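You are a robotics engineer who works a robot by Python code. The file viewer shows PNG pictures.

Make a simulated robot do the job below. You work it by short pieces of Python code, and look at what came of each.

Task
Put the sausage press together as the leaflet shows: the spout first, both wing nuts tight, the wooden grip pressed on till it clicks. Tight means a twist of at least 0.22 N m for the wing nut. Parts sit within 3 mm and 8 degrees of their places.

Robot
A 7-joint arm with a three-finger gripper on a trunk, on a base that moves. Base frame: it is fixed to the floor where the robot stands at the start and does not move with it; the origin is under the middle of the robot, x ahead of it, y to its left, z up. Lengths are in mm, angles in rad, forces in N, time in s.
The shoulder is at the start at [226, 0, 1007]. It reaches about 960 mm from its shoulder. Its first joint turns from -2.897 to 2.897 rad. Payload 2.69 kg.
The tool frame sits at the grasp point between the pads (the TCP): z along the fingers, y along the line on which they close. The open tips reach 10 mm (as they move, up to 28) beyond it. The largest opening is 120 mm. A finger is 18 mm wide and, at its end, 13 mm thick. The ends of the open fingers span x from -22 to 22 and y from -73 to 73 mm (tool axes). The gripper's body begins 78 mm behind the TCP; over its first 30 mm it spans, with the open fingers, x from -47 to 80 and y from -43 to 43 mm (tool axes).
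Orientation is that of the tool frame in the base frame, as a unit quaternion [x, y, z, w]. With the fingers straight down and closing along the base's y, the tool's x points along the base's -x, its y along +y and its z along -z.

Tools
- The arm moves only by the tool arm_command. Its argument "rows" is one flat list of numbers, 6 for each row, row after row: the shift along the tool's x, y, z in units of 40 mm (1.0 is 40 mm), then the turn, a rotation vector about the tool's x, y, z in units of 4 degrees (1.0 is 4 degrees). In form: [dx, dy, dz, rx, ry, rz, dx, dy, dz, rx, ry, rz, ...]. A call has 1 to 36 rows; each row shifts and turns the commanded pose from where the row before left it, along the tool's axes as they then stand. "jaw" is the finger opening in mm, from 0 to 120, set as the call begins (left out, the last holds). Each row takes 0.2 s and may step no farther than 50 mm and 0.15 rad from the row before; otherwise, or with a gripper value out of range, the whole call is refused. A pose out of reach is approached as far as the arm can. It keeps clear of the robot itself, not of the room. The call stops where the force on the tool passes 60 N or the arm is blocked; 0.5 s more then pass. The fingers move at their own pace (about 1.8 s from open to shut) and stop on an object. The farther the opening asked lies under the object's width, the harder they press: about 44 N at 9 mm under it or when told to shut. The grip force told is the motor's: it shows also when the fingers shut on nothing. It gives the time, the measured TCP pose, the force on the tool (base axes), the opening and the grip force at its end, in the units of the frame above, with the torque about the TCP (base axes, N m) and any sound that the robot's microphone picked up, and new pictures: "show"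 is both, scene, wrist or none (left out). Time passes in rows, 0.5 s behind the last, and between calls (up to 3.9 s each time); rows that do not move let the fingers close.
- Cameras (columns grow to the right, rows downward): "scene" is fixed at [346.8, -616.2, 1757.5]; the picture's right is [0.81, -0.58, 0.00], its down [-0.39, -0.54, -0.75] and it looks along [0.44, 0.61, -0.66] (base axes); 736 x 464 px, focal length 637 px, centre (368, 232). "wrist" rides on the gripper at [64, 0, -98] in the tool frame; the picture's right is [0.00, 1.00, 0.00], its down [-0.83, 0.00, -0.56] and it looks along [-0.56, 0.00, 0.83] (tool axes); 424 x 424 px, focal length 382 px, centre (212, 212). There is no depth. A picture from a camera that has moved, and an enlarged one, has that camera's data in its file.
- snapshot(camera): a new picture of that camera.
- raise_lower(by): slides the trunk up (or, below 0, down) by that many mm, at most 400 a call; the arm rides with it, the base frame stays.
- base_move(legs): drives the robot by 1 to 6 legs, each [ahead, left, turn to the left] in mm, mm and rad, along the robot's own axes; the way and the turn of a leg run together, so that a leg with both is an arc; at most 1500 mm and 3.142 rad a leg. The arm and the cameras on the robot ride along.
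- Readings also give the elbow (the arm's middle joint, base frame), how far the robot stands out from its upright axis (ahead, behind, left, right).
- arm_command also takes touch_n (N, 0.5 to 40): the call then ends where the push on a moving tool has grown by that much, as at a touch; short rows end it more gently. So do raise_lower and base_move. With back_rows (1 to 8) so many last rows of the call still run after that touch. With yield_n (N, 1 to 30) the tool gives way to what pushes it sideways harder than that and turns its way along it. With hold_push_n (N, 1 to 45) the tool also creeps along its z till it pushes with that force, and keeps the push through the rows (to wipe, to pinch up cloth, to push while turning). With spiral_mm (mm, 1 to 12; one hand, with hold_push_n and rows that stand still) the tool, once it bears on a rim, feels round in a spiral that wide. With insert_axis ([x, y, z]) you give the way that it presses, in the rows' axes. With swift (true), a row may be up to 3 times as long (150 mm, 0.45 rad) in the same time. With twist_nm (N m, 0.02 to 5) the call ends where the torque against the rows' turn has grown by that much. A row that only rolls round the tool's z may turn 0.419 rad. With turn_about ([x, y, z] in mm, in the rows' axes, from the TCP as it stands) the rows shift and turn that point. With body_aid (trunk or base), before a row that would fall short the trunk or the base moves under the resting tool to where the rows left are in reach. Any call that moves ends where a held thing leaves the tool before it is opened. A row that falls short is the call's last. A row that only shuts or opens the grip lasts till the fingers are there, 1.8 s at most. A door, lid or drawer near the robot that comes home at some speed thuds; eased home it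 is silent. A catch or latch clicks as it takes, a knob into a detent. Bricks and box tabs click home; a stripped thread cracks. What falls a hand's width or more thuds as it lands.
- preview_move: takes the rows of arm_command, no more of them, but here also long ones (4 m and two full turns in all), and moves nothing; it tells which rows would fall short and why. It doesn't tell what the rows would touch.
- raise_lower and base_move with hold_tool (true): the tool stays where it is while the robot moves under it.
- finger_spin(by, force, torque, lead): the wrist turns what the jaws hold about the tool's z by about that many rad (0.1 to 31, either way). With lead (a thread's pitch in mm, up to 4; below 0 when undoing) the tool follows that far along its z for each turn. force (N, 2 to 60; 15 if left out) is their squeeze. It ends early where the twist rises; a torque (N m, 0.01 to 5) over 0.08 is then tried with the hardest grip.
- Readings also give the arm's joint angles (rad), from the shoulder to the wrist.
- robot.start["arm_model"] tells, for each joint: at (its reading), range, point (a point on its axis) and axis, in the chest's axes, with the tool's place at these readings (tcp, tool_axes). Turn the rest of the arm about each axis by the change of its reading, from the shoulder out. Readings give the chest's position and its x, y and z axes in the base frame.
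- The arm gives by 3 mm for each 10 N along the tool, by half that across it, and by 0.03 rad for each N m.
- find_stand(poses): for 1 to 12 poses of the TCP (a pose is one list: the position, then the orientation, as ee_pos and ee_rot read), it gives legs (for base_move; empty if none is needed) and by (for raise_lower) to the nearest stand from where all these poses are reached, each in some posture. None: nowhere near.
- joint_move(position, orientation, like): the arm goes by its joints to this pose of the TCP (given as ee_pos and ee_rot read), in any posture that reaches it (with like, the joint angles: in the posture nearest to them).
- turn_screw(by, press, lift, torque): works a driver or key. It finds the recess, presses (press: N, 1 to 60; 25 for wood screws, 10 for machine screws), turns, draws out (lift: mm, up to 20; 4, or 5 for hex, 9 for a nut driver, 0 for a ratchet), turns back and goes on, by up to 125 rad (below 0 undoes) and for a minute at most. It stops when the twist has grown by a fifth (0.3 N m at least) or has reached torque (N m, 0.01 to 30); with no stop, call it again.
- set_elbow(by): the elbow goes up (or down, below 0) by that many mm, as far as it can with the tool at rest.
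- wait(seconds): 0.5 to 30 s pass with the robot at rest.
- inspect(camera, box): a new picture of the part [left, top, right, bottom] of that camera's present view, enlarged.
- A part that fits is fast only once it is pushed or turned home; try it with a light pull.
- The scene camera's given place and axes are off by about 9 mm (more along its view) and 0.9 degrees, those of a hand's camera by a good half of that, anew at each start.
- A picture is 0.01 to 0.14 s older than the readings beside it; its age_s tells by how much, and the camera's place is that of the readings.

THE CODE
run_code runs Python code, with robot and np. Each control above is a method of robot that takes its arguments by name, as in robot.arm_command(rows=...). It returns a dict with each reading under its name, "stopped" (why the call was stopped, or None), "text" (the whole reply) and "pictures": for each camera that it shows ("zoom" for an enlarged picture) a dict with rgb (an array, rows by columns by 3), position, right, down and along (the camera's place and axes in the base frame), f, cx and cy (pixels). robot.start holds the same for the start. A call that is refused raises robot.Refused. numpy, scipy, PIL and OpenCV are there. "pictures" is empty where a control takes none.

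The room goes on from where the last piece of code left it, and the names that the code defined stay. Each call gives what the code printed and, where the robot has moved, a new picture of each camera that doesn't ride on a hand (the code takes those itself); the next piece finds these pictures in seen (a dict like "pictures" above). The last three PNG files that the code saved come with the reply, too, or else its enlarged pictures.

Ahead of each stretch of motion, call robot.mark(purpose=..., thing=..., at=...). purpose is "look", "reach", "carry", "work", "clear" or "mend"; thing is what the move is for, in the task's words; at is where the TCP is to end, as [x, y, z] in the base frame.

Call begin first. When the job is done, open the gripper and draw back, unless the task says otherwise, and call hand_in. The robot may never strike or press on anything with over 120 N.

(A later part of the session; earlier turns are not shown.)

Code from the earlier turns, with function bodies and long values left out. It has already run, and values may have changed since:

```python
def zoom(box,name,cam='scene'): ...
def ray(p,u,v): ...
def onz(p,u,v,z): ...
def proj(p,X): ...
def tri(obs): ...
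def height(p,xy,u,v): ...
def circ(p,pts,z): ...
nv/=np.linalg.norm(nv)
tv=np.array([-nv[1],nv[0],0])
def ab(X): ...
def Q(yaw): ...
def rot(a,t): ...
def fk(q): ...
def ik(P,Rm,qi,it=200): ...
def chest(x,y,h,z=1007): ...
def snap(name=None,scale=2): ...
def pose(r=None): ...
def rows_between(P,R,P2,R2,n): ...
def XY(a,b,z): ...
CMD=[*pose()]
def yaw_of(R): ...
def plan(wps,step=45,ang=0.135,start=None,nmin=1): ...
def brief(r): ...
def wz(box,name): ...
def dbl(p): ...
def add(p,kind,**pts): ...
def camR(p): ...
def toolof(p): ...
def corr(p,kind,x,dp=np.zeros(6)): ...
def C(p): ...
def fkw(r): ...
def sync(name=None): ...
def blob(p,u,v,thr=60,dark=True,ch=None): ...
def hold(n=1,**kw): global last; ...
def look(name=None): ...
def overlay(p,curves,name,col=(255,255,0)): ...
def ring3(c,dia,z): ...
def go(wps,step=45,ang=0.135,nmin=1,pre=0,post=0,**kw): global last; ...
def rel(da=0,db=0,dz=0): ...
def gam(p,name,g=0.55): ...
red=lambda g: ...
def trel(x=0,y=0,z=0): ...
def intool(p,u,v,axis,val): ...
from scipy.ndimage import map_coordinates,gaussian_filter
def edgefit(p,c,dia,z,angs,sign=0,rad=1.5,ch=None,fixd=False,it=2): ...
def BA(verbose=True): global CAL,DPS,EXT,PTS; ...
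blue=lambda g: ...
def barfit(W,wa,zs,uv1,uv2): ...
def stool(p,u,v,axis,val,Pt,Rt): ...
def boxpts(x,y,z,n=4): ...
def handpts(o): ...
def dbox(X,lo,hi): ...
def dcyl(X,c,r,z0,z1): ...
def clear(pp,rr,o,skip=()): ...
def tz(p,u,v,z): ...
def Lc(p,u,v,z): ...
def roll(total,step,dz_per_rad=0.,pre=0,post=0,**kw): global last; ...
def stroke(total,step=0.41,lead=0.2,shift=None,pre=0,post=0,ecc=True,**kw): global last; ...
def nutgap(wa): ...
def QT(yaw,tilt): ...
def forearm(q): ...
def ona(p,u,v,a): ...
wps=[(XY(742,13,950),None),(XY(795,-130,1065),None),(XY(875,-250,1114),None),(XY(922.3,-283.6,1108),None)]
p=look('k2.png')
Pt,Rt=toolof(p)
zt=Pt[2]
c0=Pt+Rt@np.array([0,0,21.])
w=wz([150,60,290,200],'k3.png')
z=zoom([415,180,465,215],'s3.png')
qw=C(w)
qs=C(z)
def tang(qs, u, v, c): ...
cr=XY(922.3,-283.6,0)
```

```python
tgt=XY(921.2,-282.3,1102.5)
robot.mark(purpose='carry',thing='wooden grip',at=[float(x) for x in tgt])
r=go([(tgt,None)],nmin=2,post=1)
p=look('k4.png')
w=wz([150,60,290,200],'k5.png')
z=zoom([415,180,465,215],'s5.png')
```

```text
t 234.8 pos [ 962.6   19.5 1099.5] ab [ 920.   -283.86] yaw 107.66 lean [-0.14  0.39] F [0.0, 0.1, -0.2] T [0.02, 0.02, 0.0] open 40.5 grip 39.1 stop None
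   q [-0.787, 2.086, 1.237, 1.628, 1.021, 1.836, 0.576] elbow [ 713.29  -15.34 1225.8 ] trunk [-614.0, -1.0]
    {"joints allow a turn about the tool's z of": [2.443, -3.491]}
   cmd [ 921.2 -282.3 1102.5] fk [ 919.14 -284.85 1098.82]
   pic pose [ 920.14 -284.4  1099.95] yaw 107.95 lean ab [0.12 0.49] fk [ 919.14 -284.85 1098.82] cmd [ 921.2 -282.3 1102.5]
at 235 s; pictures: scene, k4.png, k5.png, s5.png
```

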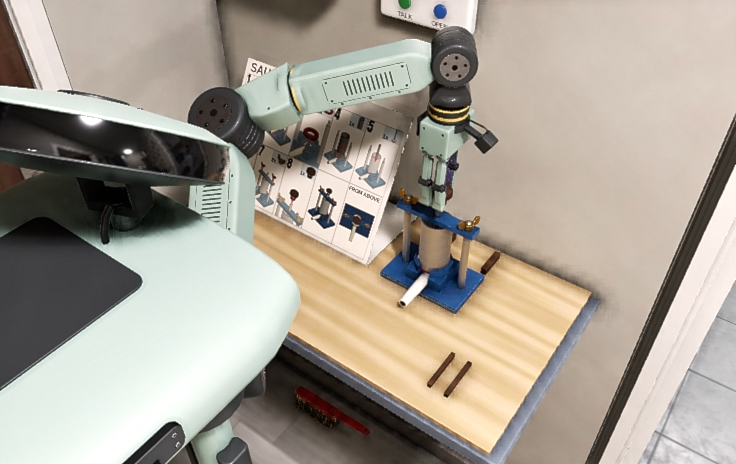

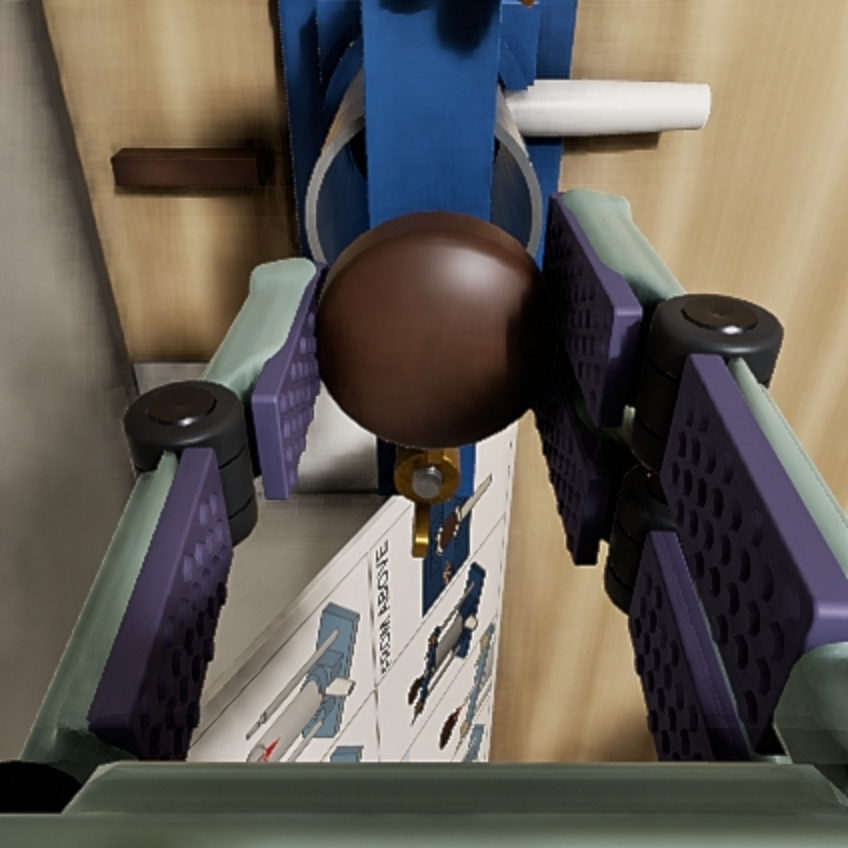

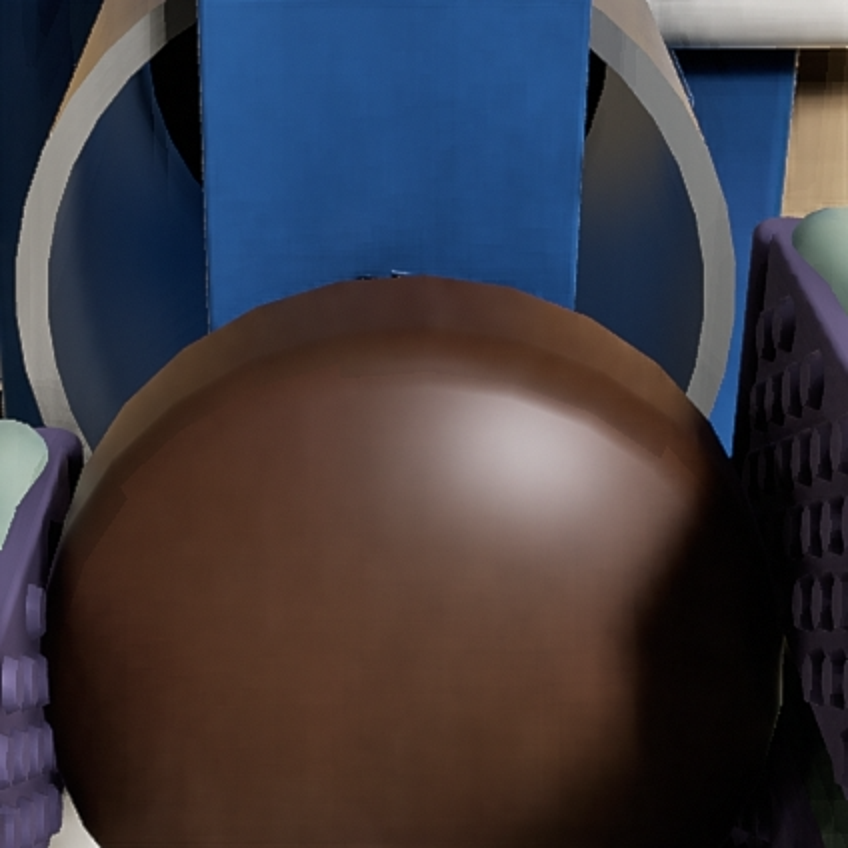

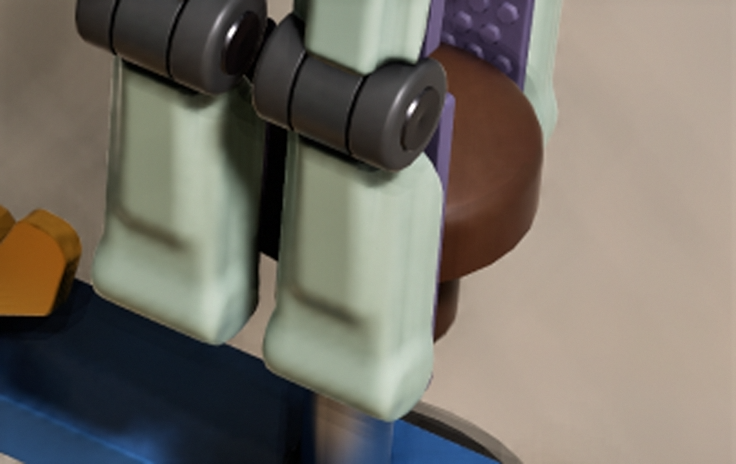

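```python
qw=C(w);Pt,Rt=toolof(w);zt=Pt[2];c0=Pt+Rt@np.array([0,0,21.])
print('w pose',ab(Pt))
for uv in [(198,20),(208,310),(591,20),(575,300),(395,271)]:
    print(uv,ab(onz(qw,*uv,1030.4)))
for uv in [(16,275),(49,280),(736,280),(705,280)]:
    print(uv,ab(onz(qw,*uv,1020.5)))
print('knob',edgefit(w,c0,42,zt-21.5,np.arange(215,326,5),rad=1.5))
print('nutL stud',ab(onz(C(p),426,481,1046.8)))
qs=C(z)
for nm,uv in dict(rodL2=(307,440),rodR2=(393,440),stemR=(459,300),capR=(543,170)).items():
    print(nm,tang(qs,*uv,cr))
```

```text
w pose [ 920.14 -284.4  1099.95]
(198, 20) [ 934.76 -307.37 1030.4 ]
(208, 310) [ 935.02 -286.18 1030.4 ]
(591, 20) [ 906.79 -307.26 1030.4 ]
(575, 300) [ 907.04 -286.87 1030.4 ]
(395, 271) [ 920.74 -289.16 1030.4 ]
(16, 275) [ 951.07 -285.58 1020.5 ]
(49, 280) [ 948.46 -285.17 1020.5 ]
(736, 280) [ 893.41 -284.98 1020.5 ]
(705, 280) [ 895.89 -284.99 1020.5 ]
knob (array([ 920.01, -284.05, 1078.45]), np.float64(42.17196059473833), 0.04203338787872468)
nutL stud [ 921.93 -222.9  1046.8 ]
rodL2 (-4.784087672001739, array([ 0.47, -0.88]))
rodR2 (6.607059427022301, array([ 0.46, -0.89]))
stemR (13.47510452049982, array([ 0.45, -0.89]))
capR (22.5769383982008, array([ 0.44, -0.9 ]))
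at 235 s; pictures: none, as the robot has not moved
```

```python
t1=rel(1.4,1.2,0);t2=t1+np.array([0,0,-10.])
robot.mark(purpose='carry',thing='wooden grip',at=[float(x) for x in t2])
r=go([(t1,None),(t2,None)],step=1.8,touch_n=5)
print(r['text'])
p=look('k6.png')
w=wz([150,60,290,200],'k7.png')
z=zoom([415,180,465,215],'s7.png')
```

```text
t 237.4 pos [ 962.2   19.9 1090.5] ab [ 919.75 -283.36] yaw 107.66 lean [-0.14  0.39] F [-0.2, 0.8, -0.1] T [-0.01, -0.03, -0.03] open 40.5 grip 38.8 stop None
   q [-0.796, 2.075, 1.243, 1.649, 1.03, 1.822, 0.572] elbow [ 709.57   -9.05 1221.1 ] trunk [-614.0, -1.0]
    {"joints allow a turn about the tool's z of": [2.443, -3.491]}
   cmd [ 922.6 -281.1 1092.5] fk [ 919.32 -283.1  1090.35]
clock: 237.4
ee_pos: [962.2, 19.9, 1090.5]
ee_rot: [0.807, -0.59, -0.003, -0.002]
wrist_force: [-0.2, 0.8, -0.1]
torque: [-0.01, -0.03, -0.03]
opening: 40.5
grip_force: 38.8
joint angles: [-0.796, 2.075, 1.243, 1.649, 1.03, 1.822, 0.572]
elbow: [676.5, 214.3, 1221.1]
joints allow a turn about the tool's z of: [2.443, -3.491]
trunk travel left (down, up): [-614.0, -1.0]
robot x, y, heading: [296.2, -118.6, 0.317]
stands out: [726.0, 306.0, 306.0, 306.0]
chest position: [415.2, -80.5, 1036.5]
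chest axes: [[0.9498, 0.3129, 0.0], [-0.3129, 0.9498, 0.0], [0.0, 0.0, 1.0]]
   pic pose [ 918.85 -283.47 1091.11] yaw 108.01 lean ab [-0.08  0.37] fk [ 919.32 -283.1  1090.35] cmd [ 922.6 -281.1 1092.5]
at 237 s; pictures: scene, k6.png, k7.png, s7.png
```

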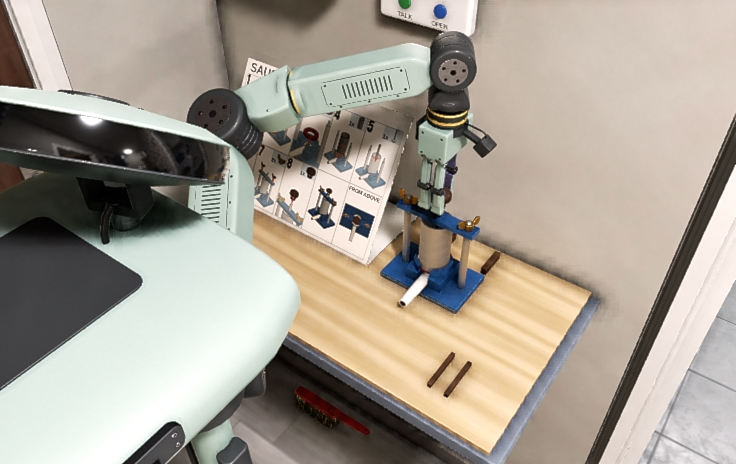

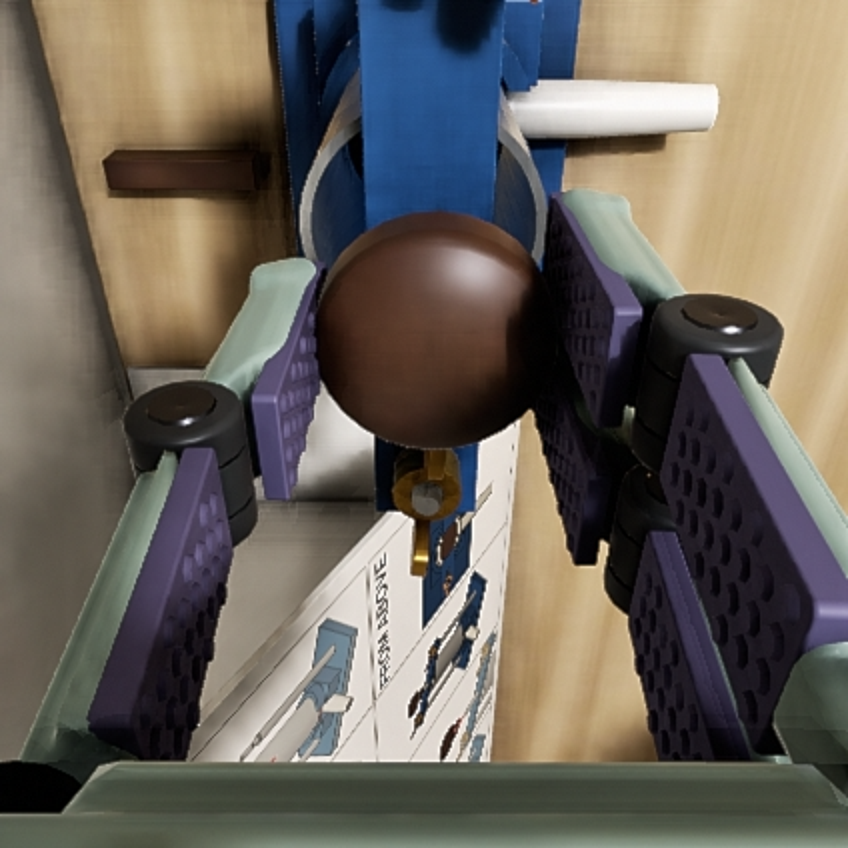

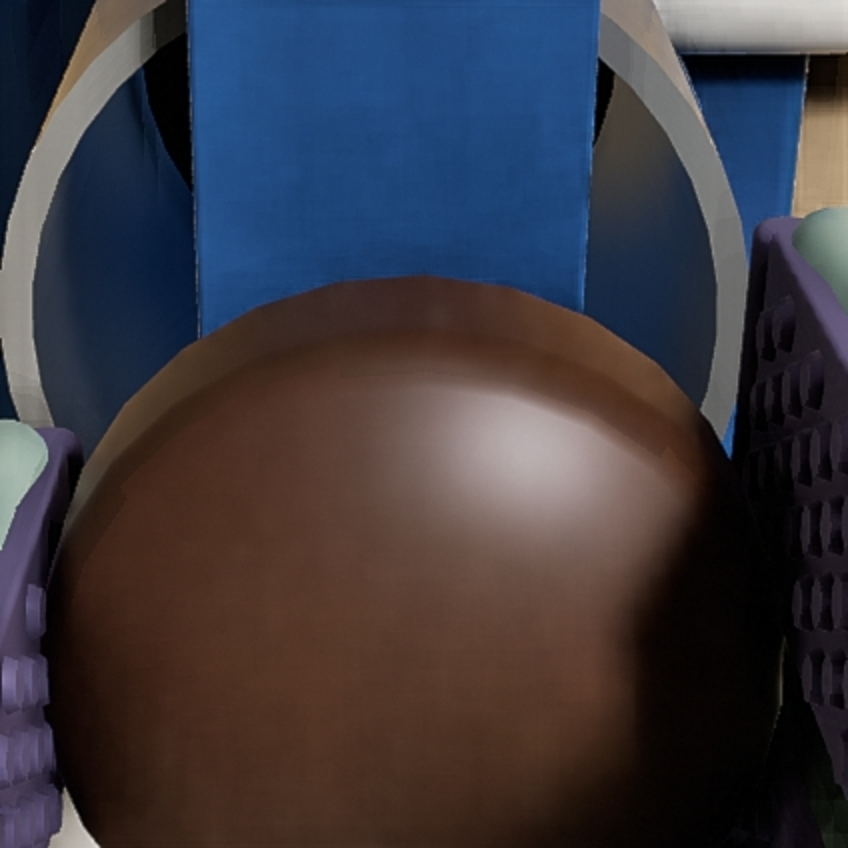

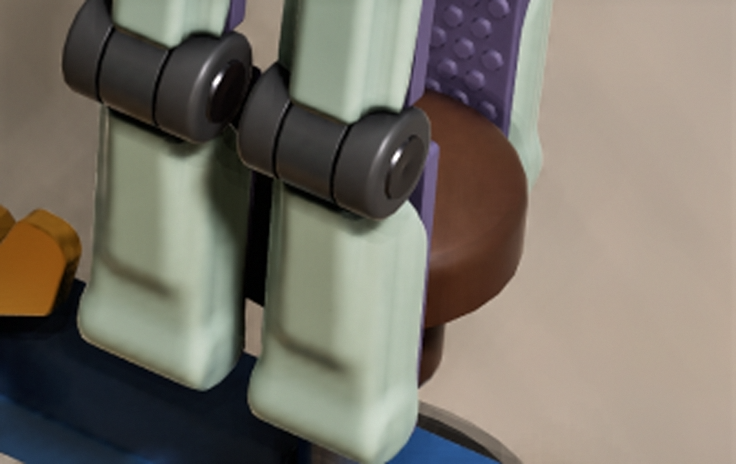

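```python
t2=rel(0,0,-17)
robot.mark(purpose='work',thing='wooden grip',at=[float(x) for x in t2])
r=go([(t2,None)],step=2.0,touch_n=7)
print(r['text'])
p=look('k8.png')
z=zoom([405,180,475,225],'s8.png')
```

```text
t 238.8 pos [ 961.7   19.2 1086.7] ab [ 919.05 -283.87] yaw 107.66 lean [0.25 0.53] F [0.2, 0.9, 0.9] T [0.02, -0.03, 0.0] open 40.5 grip 38.9 stop stopped in row 5: the force on the tool changed by as much as was asked; the commanded pose now lies on the row's line, as far along as the tool got
   q [-0.799, 2.072, 1.244, 1.66, 1.037, 1.813, 0.569] elbow [ 710.96   -7.72 1219.8 ] trunk [-614.0, -1.0]
    {"joints allow a turn about the tool's z of": [2.443, -3.491], 'heard': 'snap', 'stopped in row 5': "the force on the tool changed by as much as was asked; the commanded pose now lies on the row's line, as far along as the tool got"}
   cmd [ 922.6  -281.1  1087.05] fk [ 919.46 -283.49 1087.41]
clock: 238.8
ee_pos: [961.7, 19.2, 1086.7]
ee_rot: [0.807, -0.59, -0.001, -0.005]
wrist_force: [0.2, 0.9, 0.9]
torque: [0.02, -0.03, 0.0]
opening: 40.5
grip_force: 38.9
joint angles: [-0.799, 2.072, 1.244, 1.66, 1.037, 1.813, 0.569]
elbow: [677.4, 216.0, 1219.8]
joints allow a turn about the tool's z of: [2.443, -3.491]
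trunk travel left (down, up): [-614.0, -1.0]
robot x, y, heading: [296.2, -118.6, 0.317]
stands out: [725.0, 306.0, 306.0, 306.0]
chest position: [415.1, -80.5, 1036.5]
chest axes: [[0.9498, 0.3129, 0.0001], [-0.3129, 0.9498, 0.0], [-0.0001, 0.0, 1.0]]
heard: snap
stopped in row 5: the force on the tool changed by as much as was asked; the commanded pose now lies on the row's line, as far along as the tool got
   pic pose [ 921.17 -283.8  1088.73] yaw 107.99 lean ab [0.37 0.47] fk [ 919.46 -283.49 1087.41] cmd [ 922.6  -281.1  1087.05]
at 239 s; pictures: scene, k8.png, s8.png
```

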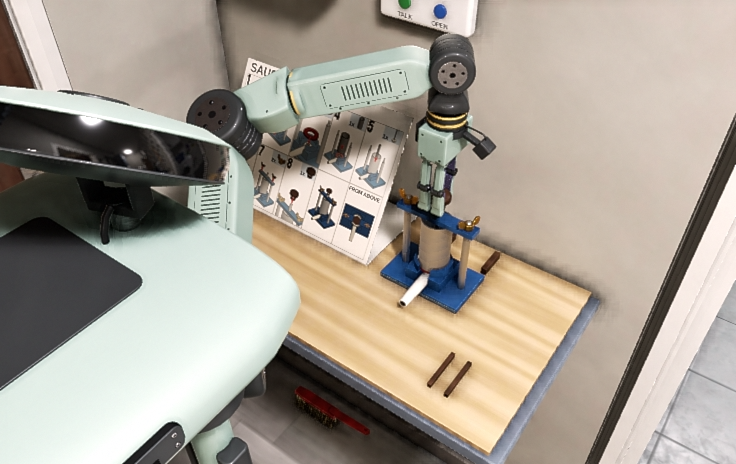

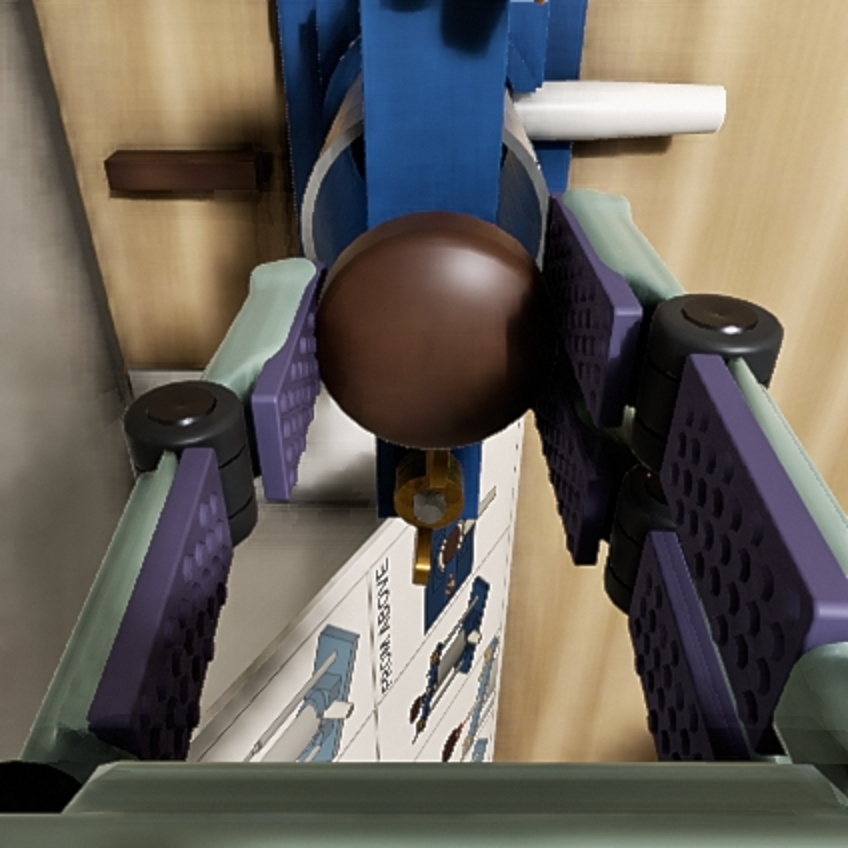

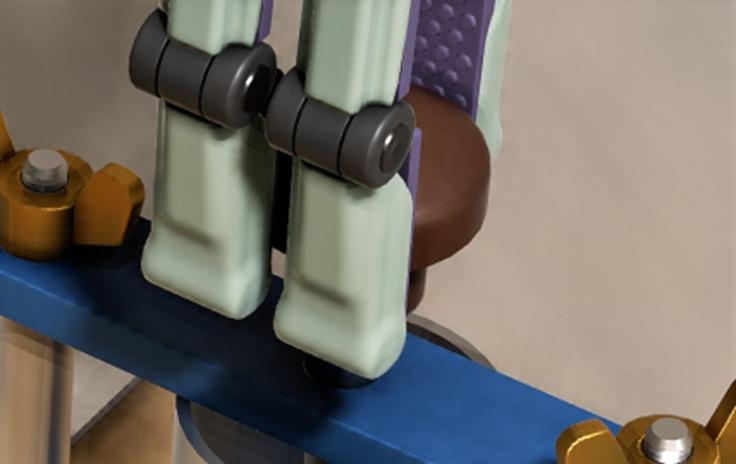

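```python
z_snap=CMD[0].copy()
t2=rel(0,0,-8)
robot.mark(purpose='work',thing='wooden grip',at=[float(x) for x in rel(0,0,-1)])
r=go([(t2,None)],step=2.0,post=2)
print(r['text'])
p=look('k9.png')
z=zoom([405,180,475,225],'s9.png')
```

```text
t 240.1 pos [ 961.4   19.2 1086.5] ab [ 918.77 -283.77] yaw 107.82 lean [0.39 0.14] F [1.3, 1.8, 19.4] T [0.06, -0.08, 0.01] open 40.5 grip 39.1 stop None
   q [-0.799, 2.066, 1.243, 1.662, 1.038, 1.812, 0.569] elbow [ 711.24   -6.87 1218.2 ] trunk [-614.0, -1.0]
    {'mean force': [1.92, 1.57, 17.96], "joints allow a turn about the tool's z of": [2.443, -3.491]}
   cmd [ 922.6  -281.1  1079.05] fk [ 918.53 -284.71 1087.26]
clock: 240.1
ee_pos: [961.4, 19.2, 1086.5]
ee_rot: [0.808, -0.589, 0.002, -0.003]
wrist_force: [1.3, 1.8, 19.4]
mean force: [1.92, 1.57, 17.96]
torque: [0.06, -0.08, 0.01]
opening: 40.5
grip_force: 39.1
joint angles: [-0.799, 2.066, 1.243, 1.662, 1.038, 1.812, 0.569]
elbow: [677.4, 216.9, 1218.2]
joints allow a turn about the tool's z of: [2.443, -3.491]
trunk travel left (down, up): [-614.0, -1.0]
robot x, y, heading: [296.2, -118.6, 0.317]
stands out: [725.0, 306.0, 306.0, 306.0]
chest position: [414.6, -81.7, 1037.3]
chest axes: [[0.9498, 0.3129, 0.0012], [-0.3129, 0.9498, -0.0002], [-0.0012, -0.0002, 1.0]]
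   pic pose [ 920.4  -283.66 1088.31] yaw 108.09 lean ab [0.36 0.18] fk [ 918.53 -284.71 1087.26] cmd [ 922.6  -281.1  1079.05]
at 240 s; pictures: scene, k9.png, s9.png
```

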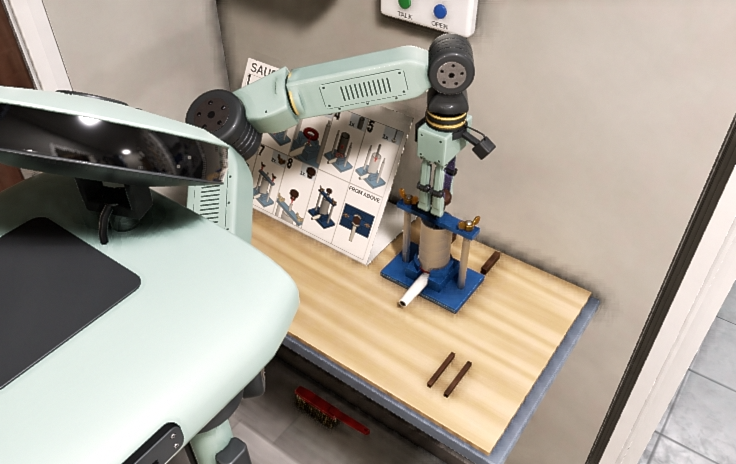

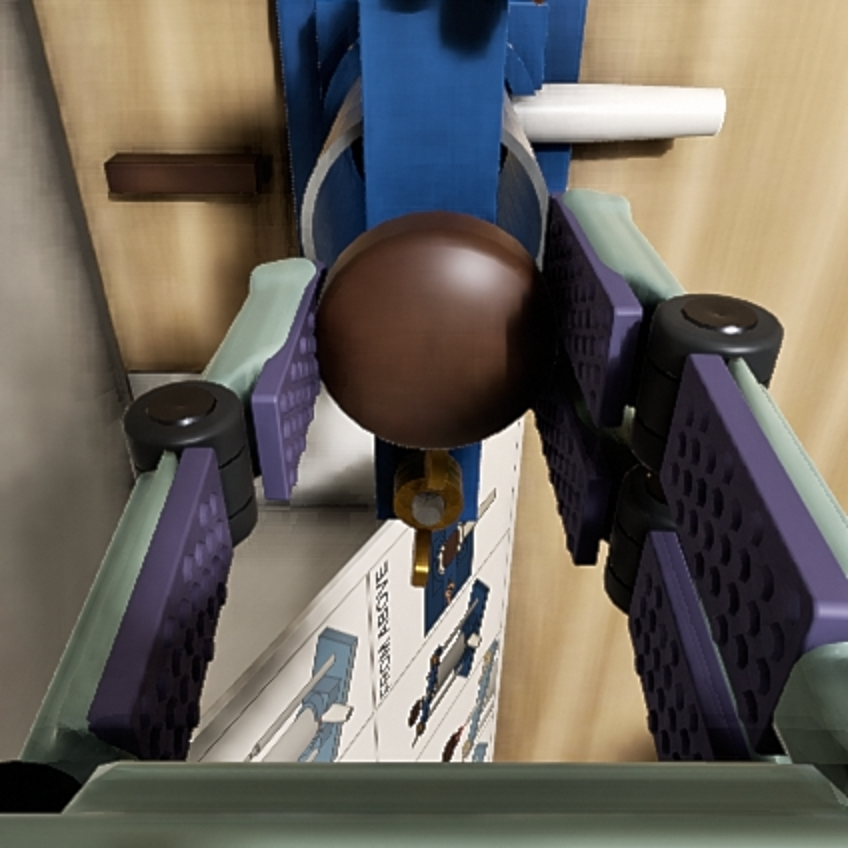

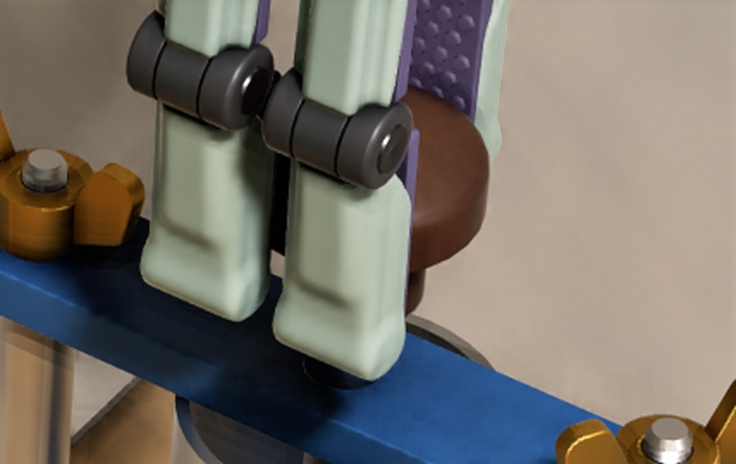

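```python
w0=wz([150,40,290,180],'k10.png')
t2=z_snap+np.array([0,0,7.])
robot.mark(purpose='work',thing='wooden grip',at=[float(x) for x in t2])
r=go([(t2,None)],step=4.0,post=5)
print(r['text'])
w1=wz([150,40,290,180],'k11.png')
z=zoom([405,180,475,225],'s11.png')
```

```text
t 242.0 pos [ 961.9   18.1 1093.7] ab [ 918.9  -284.97] yaw 107.82 lean [0.02 0.41] F [1.3, 1.8, -2.4] T [0.14, -0.07, 0.02] open 40.5 grip 39.0 stop None
   q [-0.792, 2.077, 1.237, 1.642, 1.028, 1.827, 0.572] elbow [ 710.08  -11.01 1222.3 ] trunk [-614.0, -1.0]
    {'mean force': [0.18, 2.1, -2.26], "joints allow a turn about the tool's z of": [2.443, -3.491]}
   cmd [ 922.6  -281.1  1094.05] fk [ 920.63 -285.35 1094.84]
clock: 242.0
ee_pos: [961.9, 18.1, 1093.7]
ee_rot: [0.808, -0.589, -0.002, -0.003]
wrist_force: [1.3, 1.8, -2.4]
mean force: [0.18, 2.1, -2.26]
torque: [0.14, -0.07, 0.02]
opening: 40.5
grip_force: 39.0
joint angles: [-0.792, 2.077, 1.237, 1.642, 1.028, 1.827, 0.572]
elbow: [677.6, 212.6, 1222.3]
joints allow a turn about the tool's z of: [2.443, -3.491]
trunk travel left (down, up): [-614.0, -1.0]
robot x, y, heading: [296.2, -118.6, 0.317]
stands out: [726.0, 306.0, 306.0, 306.0]
chest position: [416.8, -80.8, 1037.4]
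chest axes: [[0.9498, 0.313, -0.0002], [-0.313, 0.9498, -0.0001], [0.0002, 0.0002, 1.0]]
at 242 s; pictures: scene, k10.png, k11.png, s11.png
```

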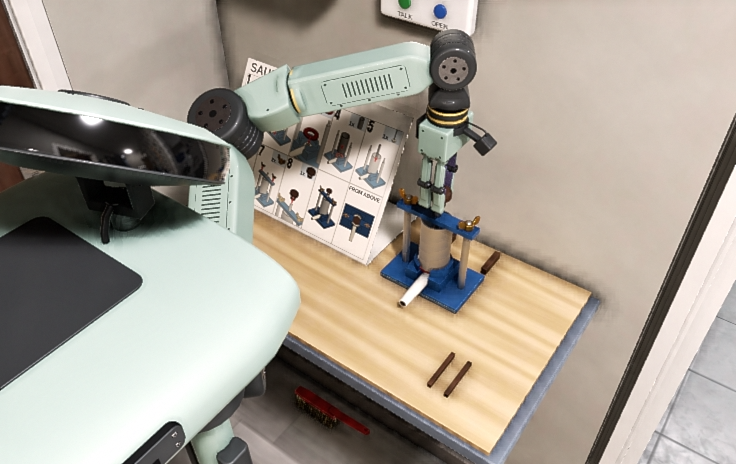

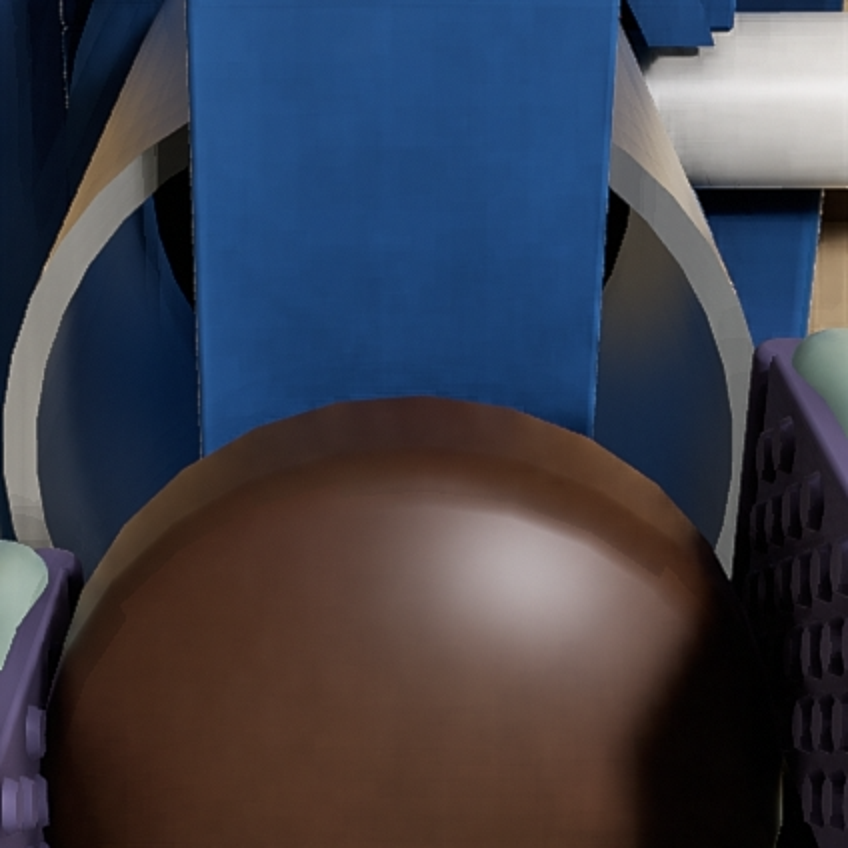

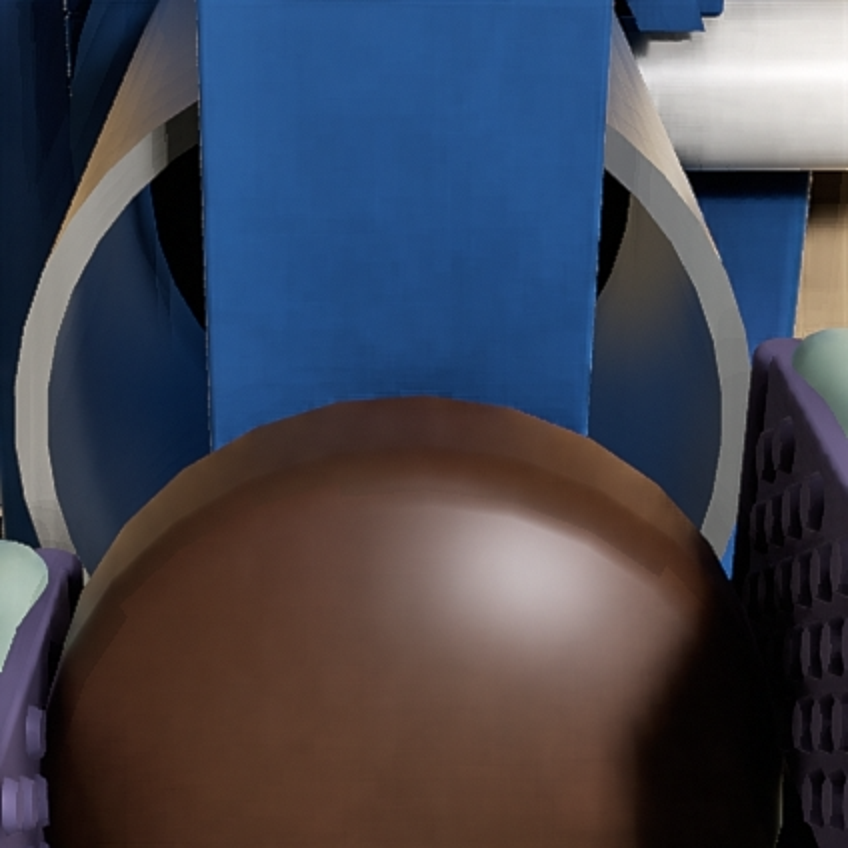

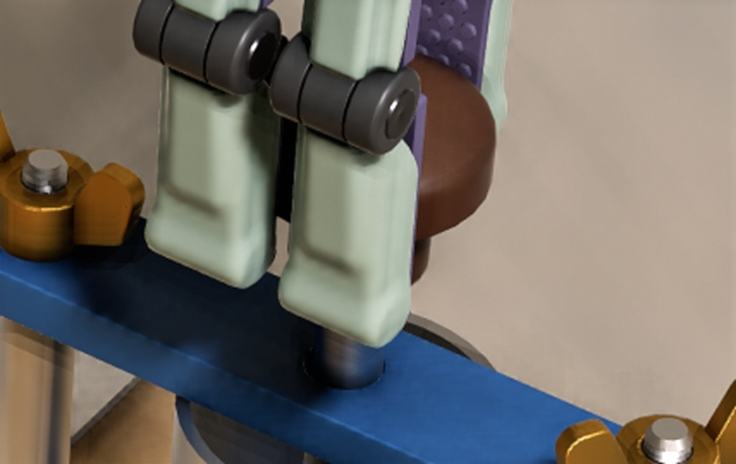

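```python
t2=z_snap+np.array([0,0,-1.0])
robot.mark(purpose='work',thing='wooden grip',at=[float(x) for x in t2])
r=go([(t2,None)],step=3.0,post=2)
wps=[(rel(0,0,45),None),(XY(880,-270,1160),None),(XY(780,-200,1165),None)]
rows,pp,rr=plan(wps)
print(clear(pp,rr,58));print(robot.preview_move(rows=rows)['text'])
```

```text
t 243.1 pos [ 963.4   19.3 1086.7] ab [ 920.7  -284.31] yaw 107.66 lean [0.04 0.25] F [1.5, 2.5, 1.0] T [0.13, -0.03, 0.04] open 40.5 grip 38.6 stop None
   q [-0.796, 2.068, 1.244, 1.655, 1.035, 1.817, 0.571] elbow [ 713.84   -7.94 1215.9 ] trunk [-614.0, -1.0]
    {'mean force': [0.08, 1.44, 0.41], "joints allow a turn about the tool's z of": [2.443, -3.491]}
   cmd [ 922.6  -281.1  1086.05] fk [ 920.99 -284.47 1088.17]
{'bar': 28, 'rod': 21, 'pL': 40, 'pR': 44, 'cyl': 35, 'plate': 168, 'wall': 89, 'leaf': 99}
every row is in reach
at 243 s; pictures: scene
```

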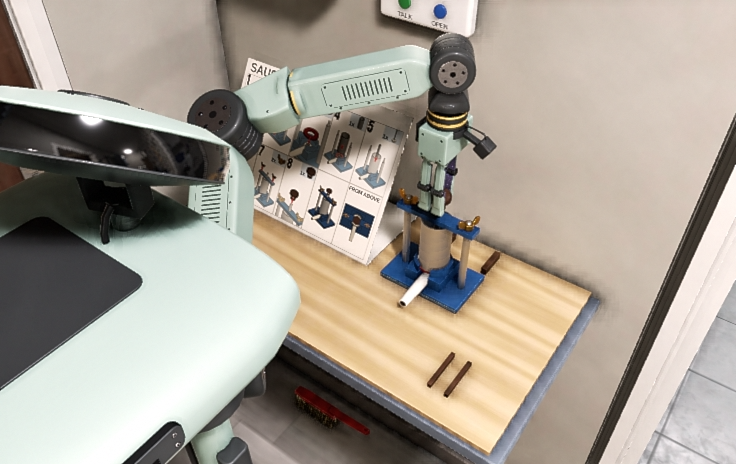

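```python
wps=[(rel(0,0,22),None),(rel(0,0,48),None),(XY(880,-270,1160),None),(XY(790,-210,1165),None)]
robot.mark(purpose='clear',thing='wooden grip',at=[float(x) for x in wps[-1][0]])
r=go(wps,pre=3,jaw=60)
p=look('k12.png')
z=zoom([365,170,515,320],'s12.png')
z2=zoom([385,175,495,255],'s13.png')
```

```text
t 245.6 pos [ 816.2   44.9 1163.2] ab [ 788.99 -213.76] yaw 107.66 lean [0.46 0.23] F [0.9, 0.3, 0.1] T [0.0, 0.02, 0.02] open 60.1 grip 0.0 stop None
   q [-1.148, 2.079, 0.852, 1.878, 0.81, 1.983, 0.49] elbow [ 621.38   60.89 1231.6 ] trunk [-614.0, -1.0]
    {"joints allow a turn about the tool's z of": [2.443, -0.175]}
   cmd [ 790. -210. 1165.] fk [ 790.13 -214.43 1164.39]
   pic pose [ 789.65 -213.87 1164.61] yaw 108.00 lean ab [0.46 0.18] fk [ 790.13 -214.43 1164.39] cmd [ 790. -210. 1165.]
at 246 s; pictures: scene, k12.png, s12.png, s13.png
```

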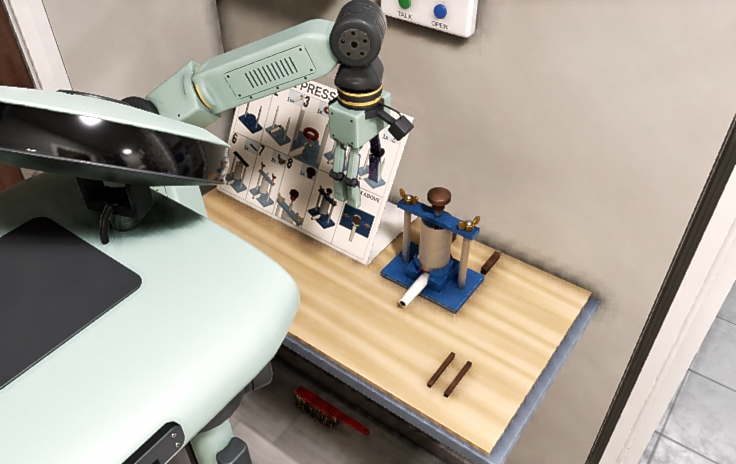

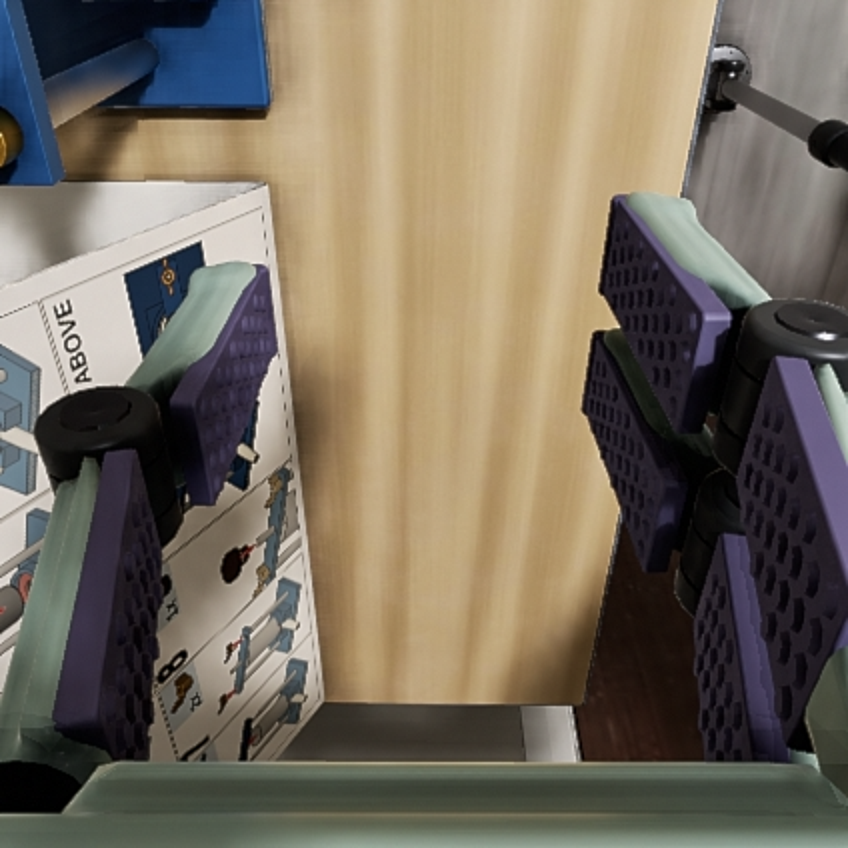

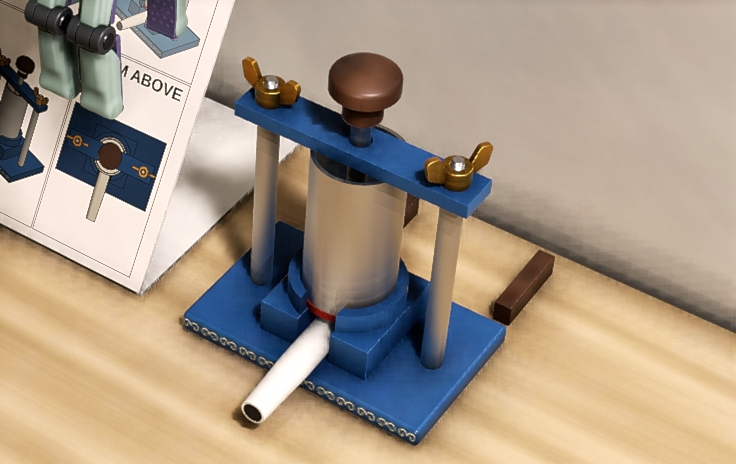

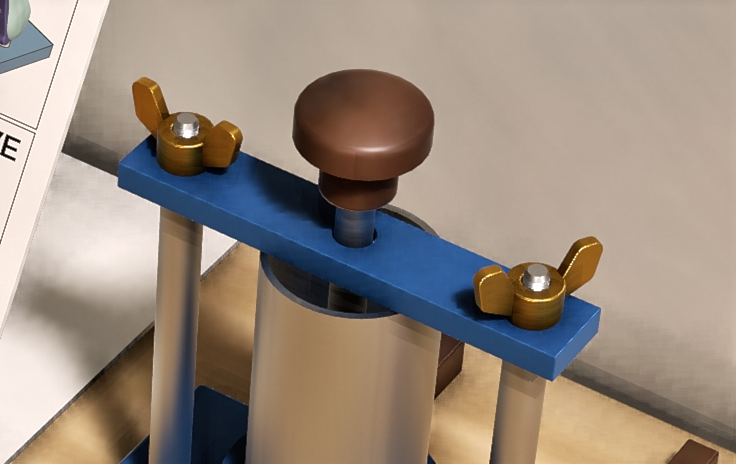

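```python
z=zoom([270,175,385,255],'s14.png')
z=zoom([392,245,472,312],'s15.png')
z=zoom([190,60,610,464],'s16.png')
```

```text
at 246 s; pictures: s14.png, s15.png, s16.png
```

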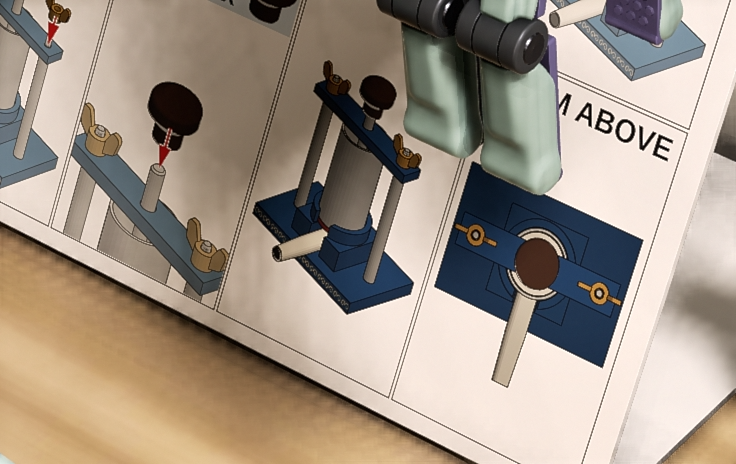

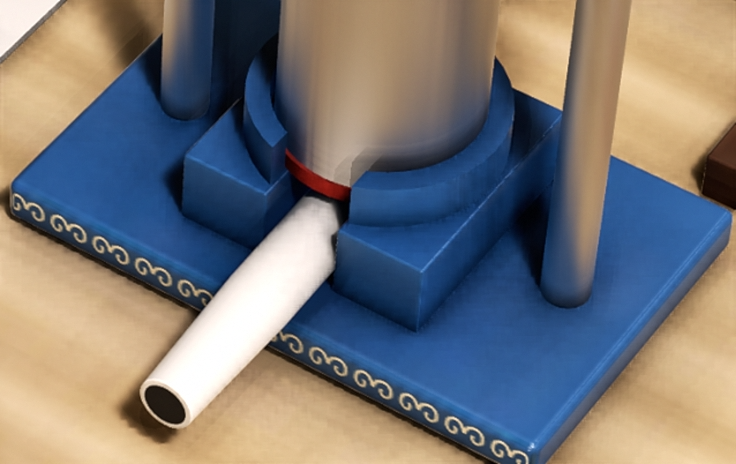

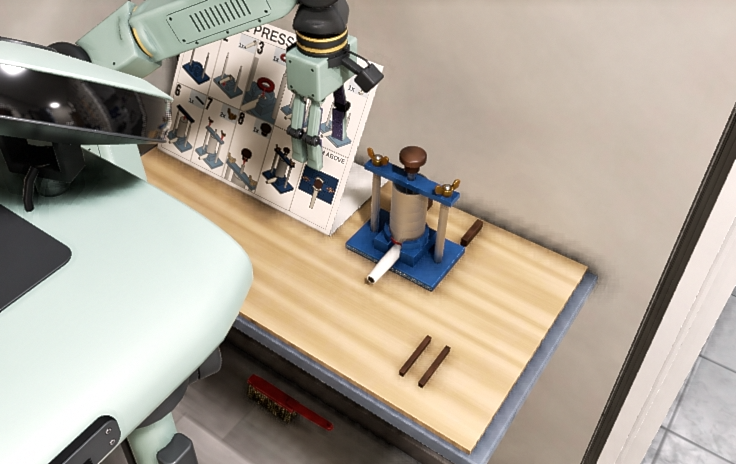

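Request:
hand_in()

```text
Handed in.
```

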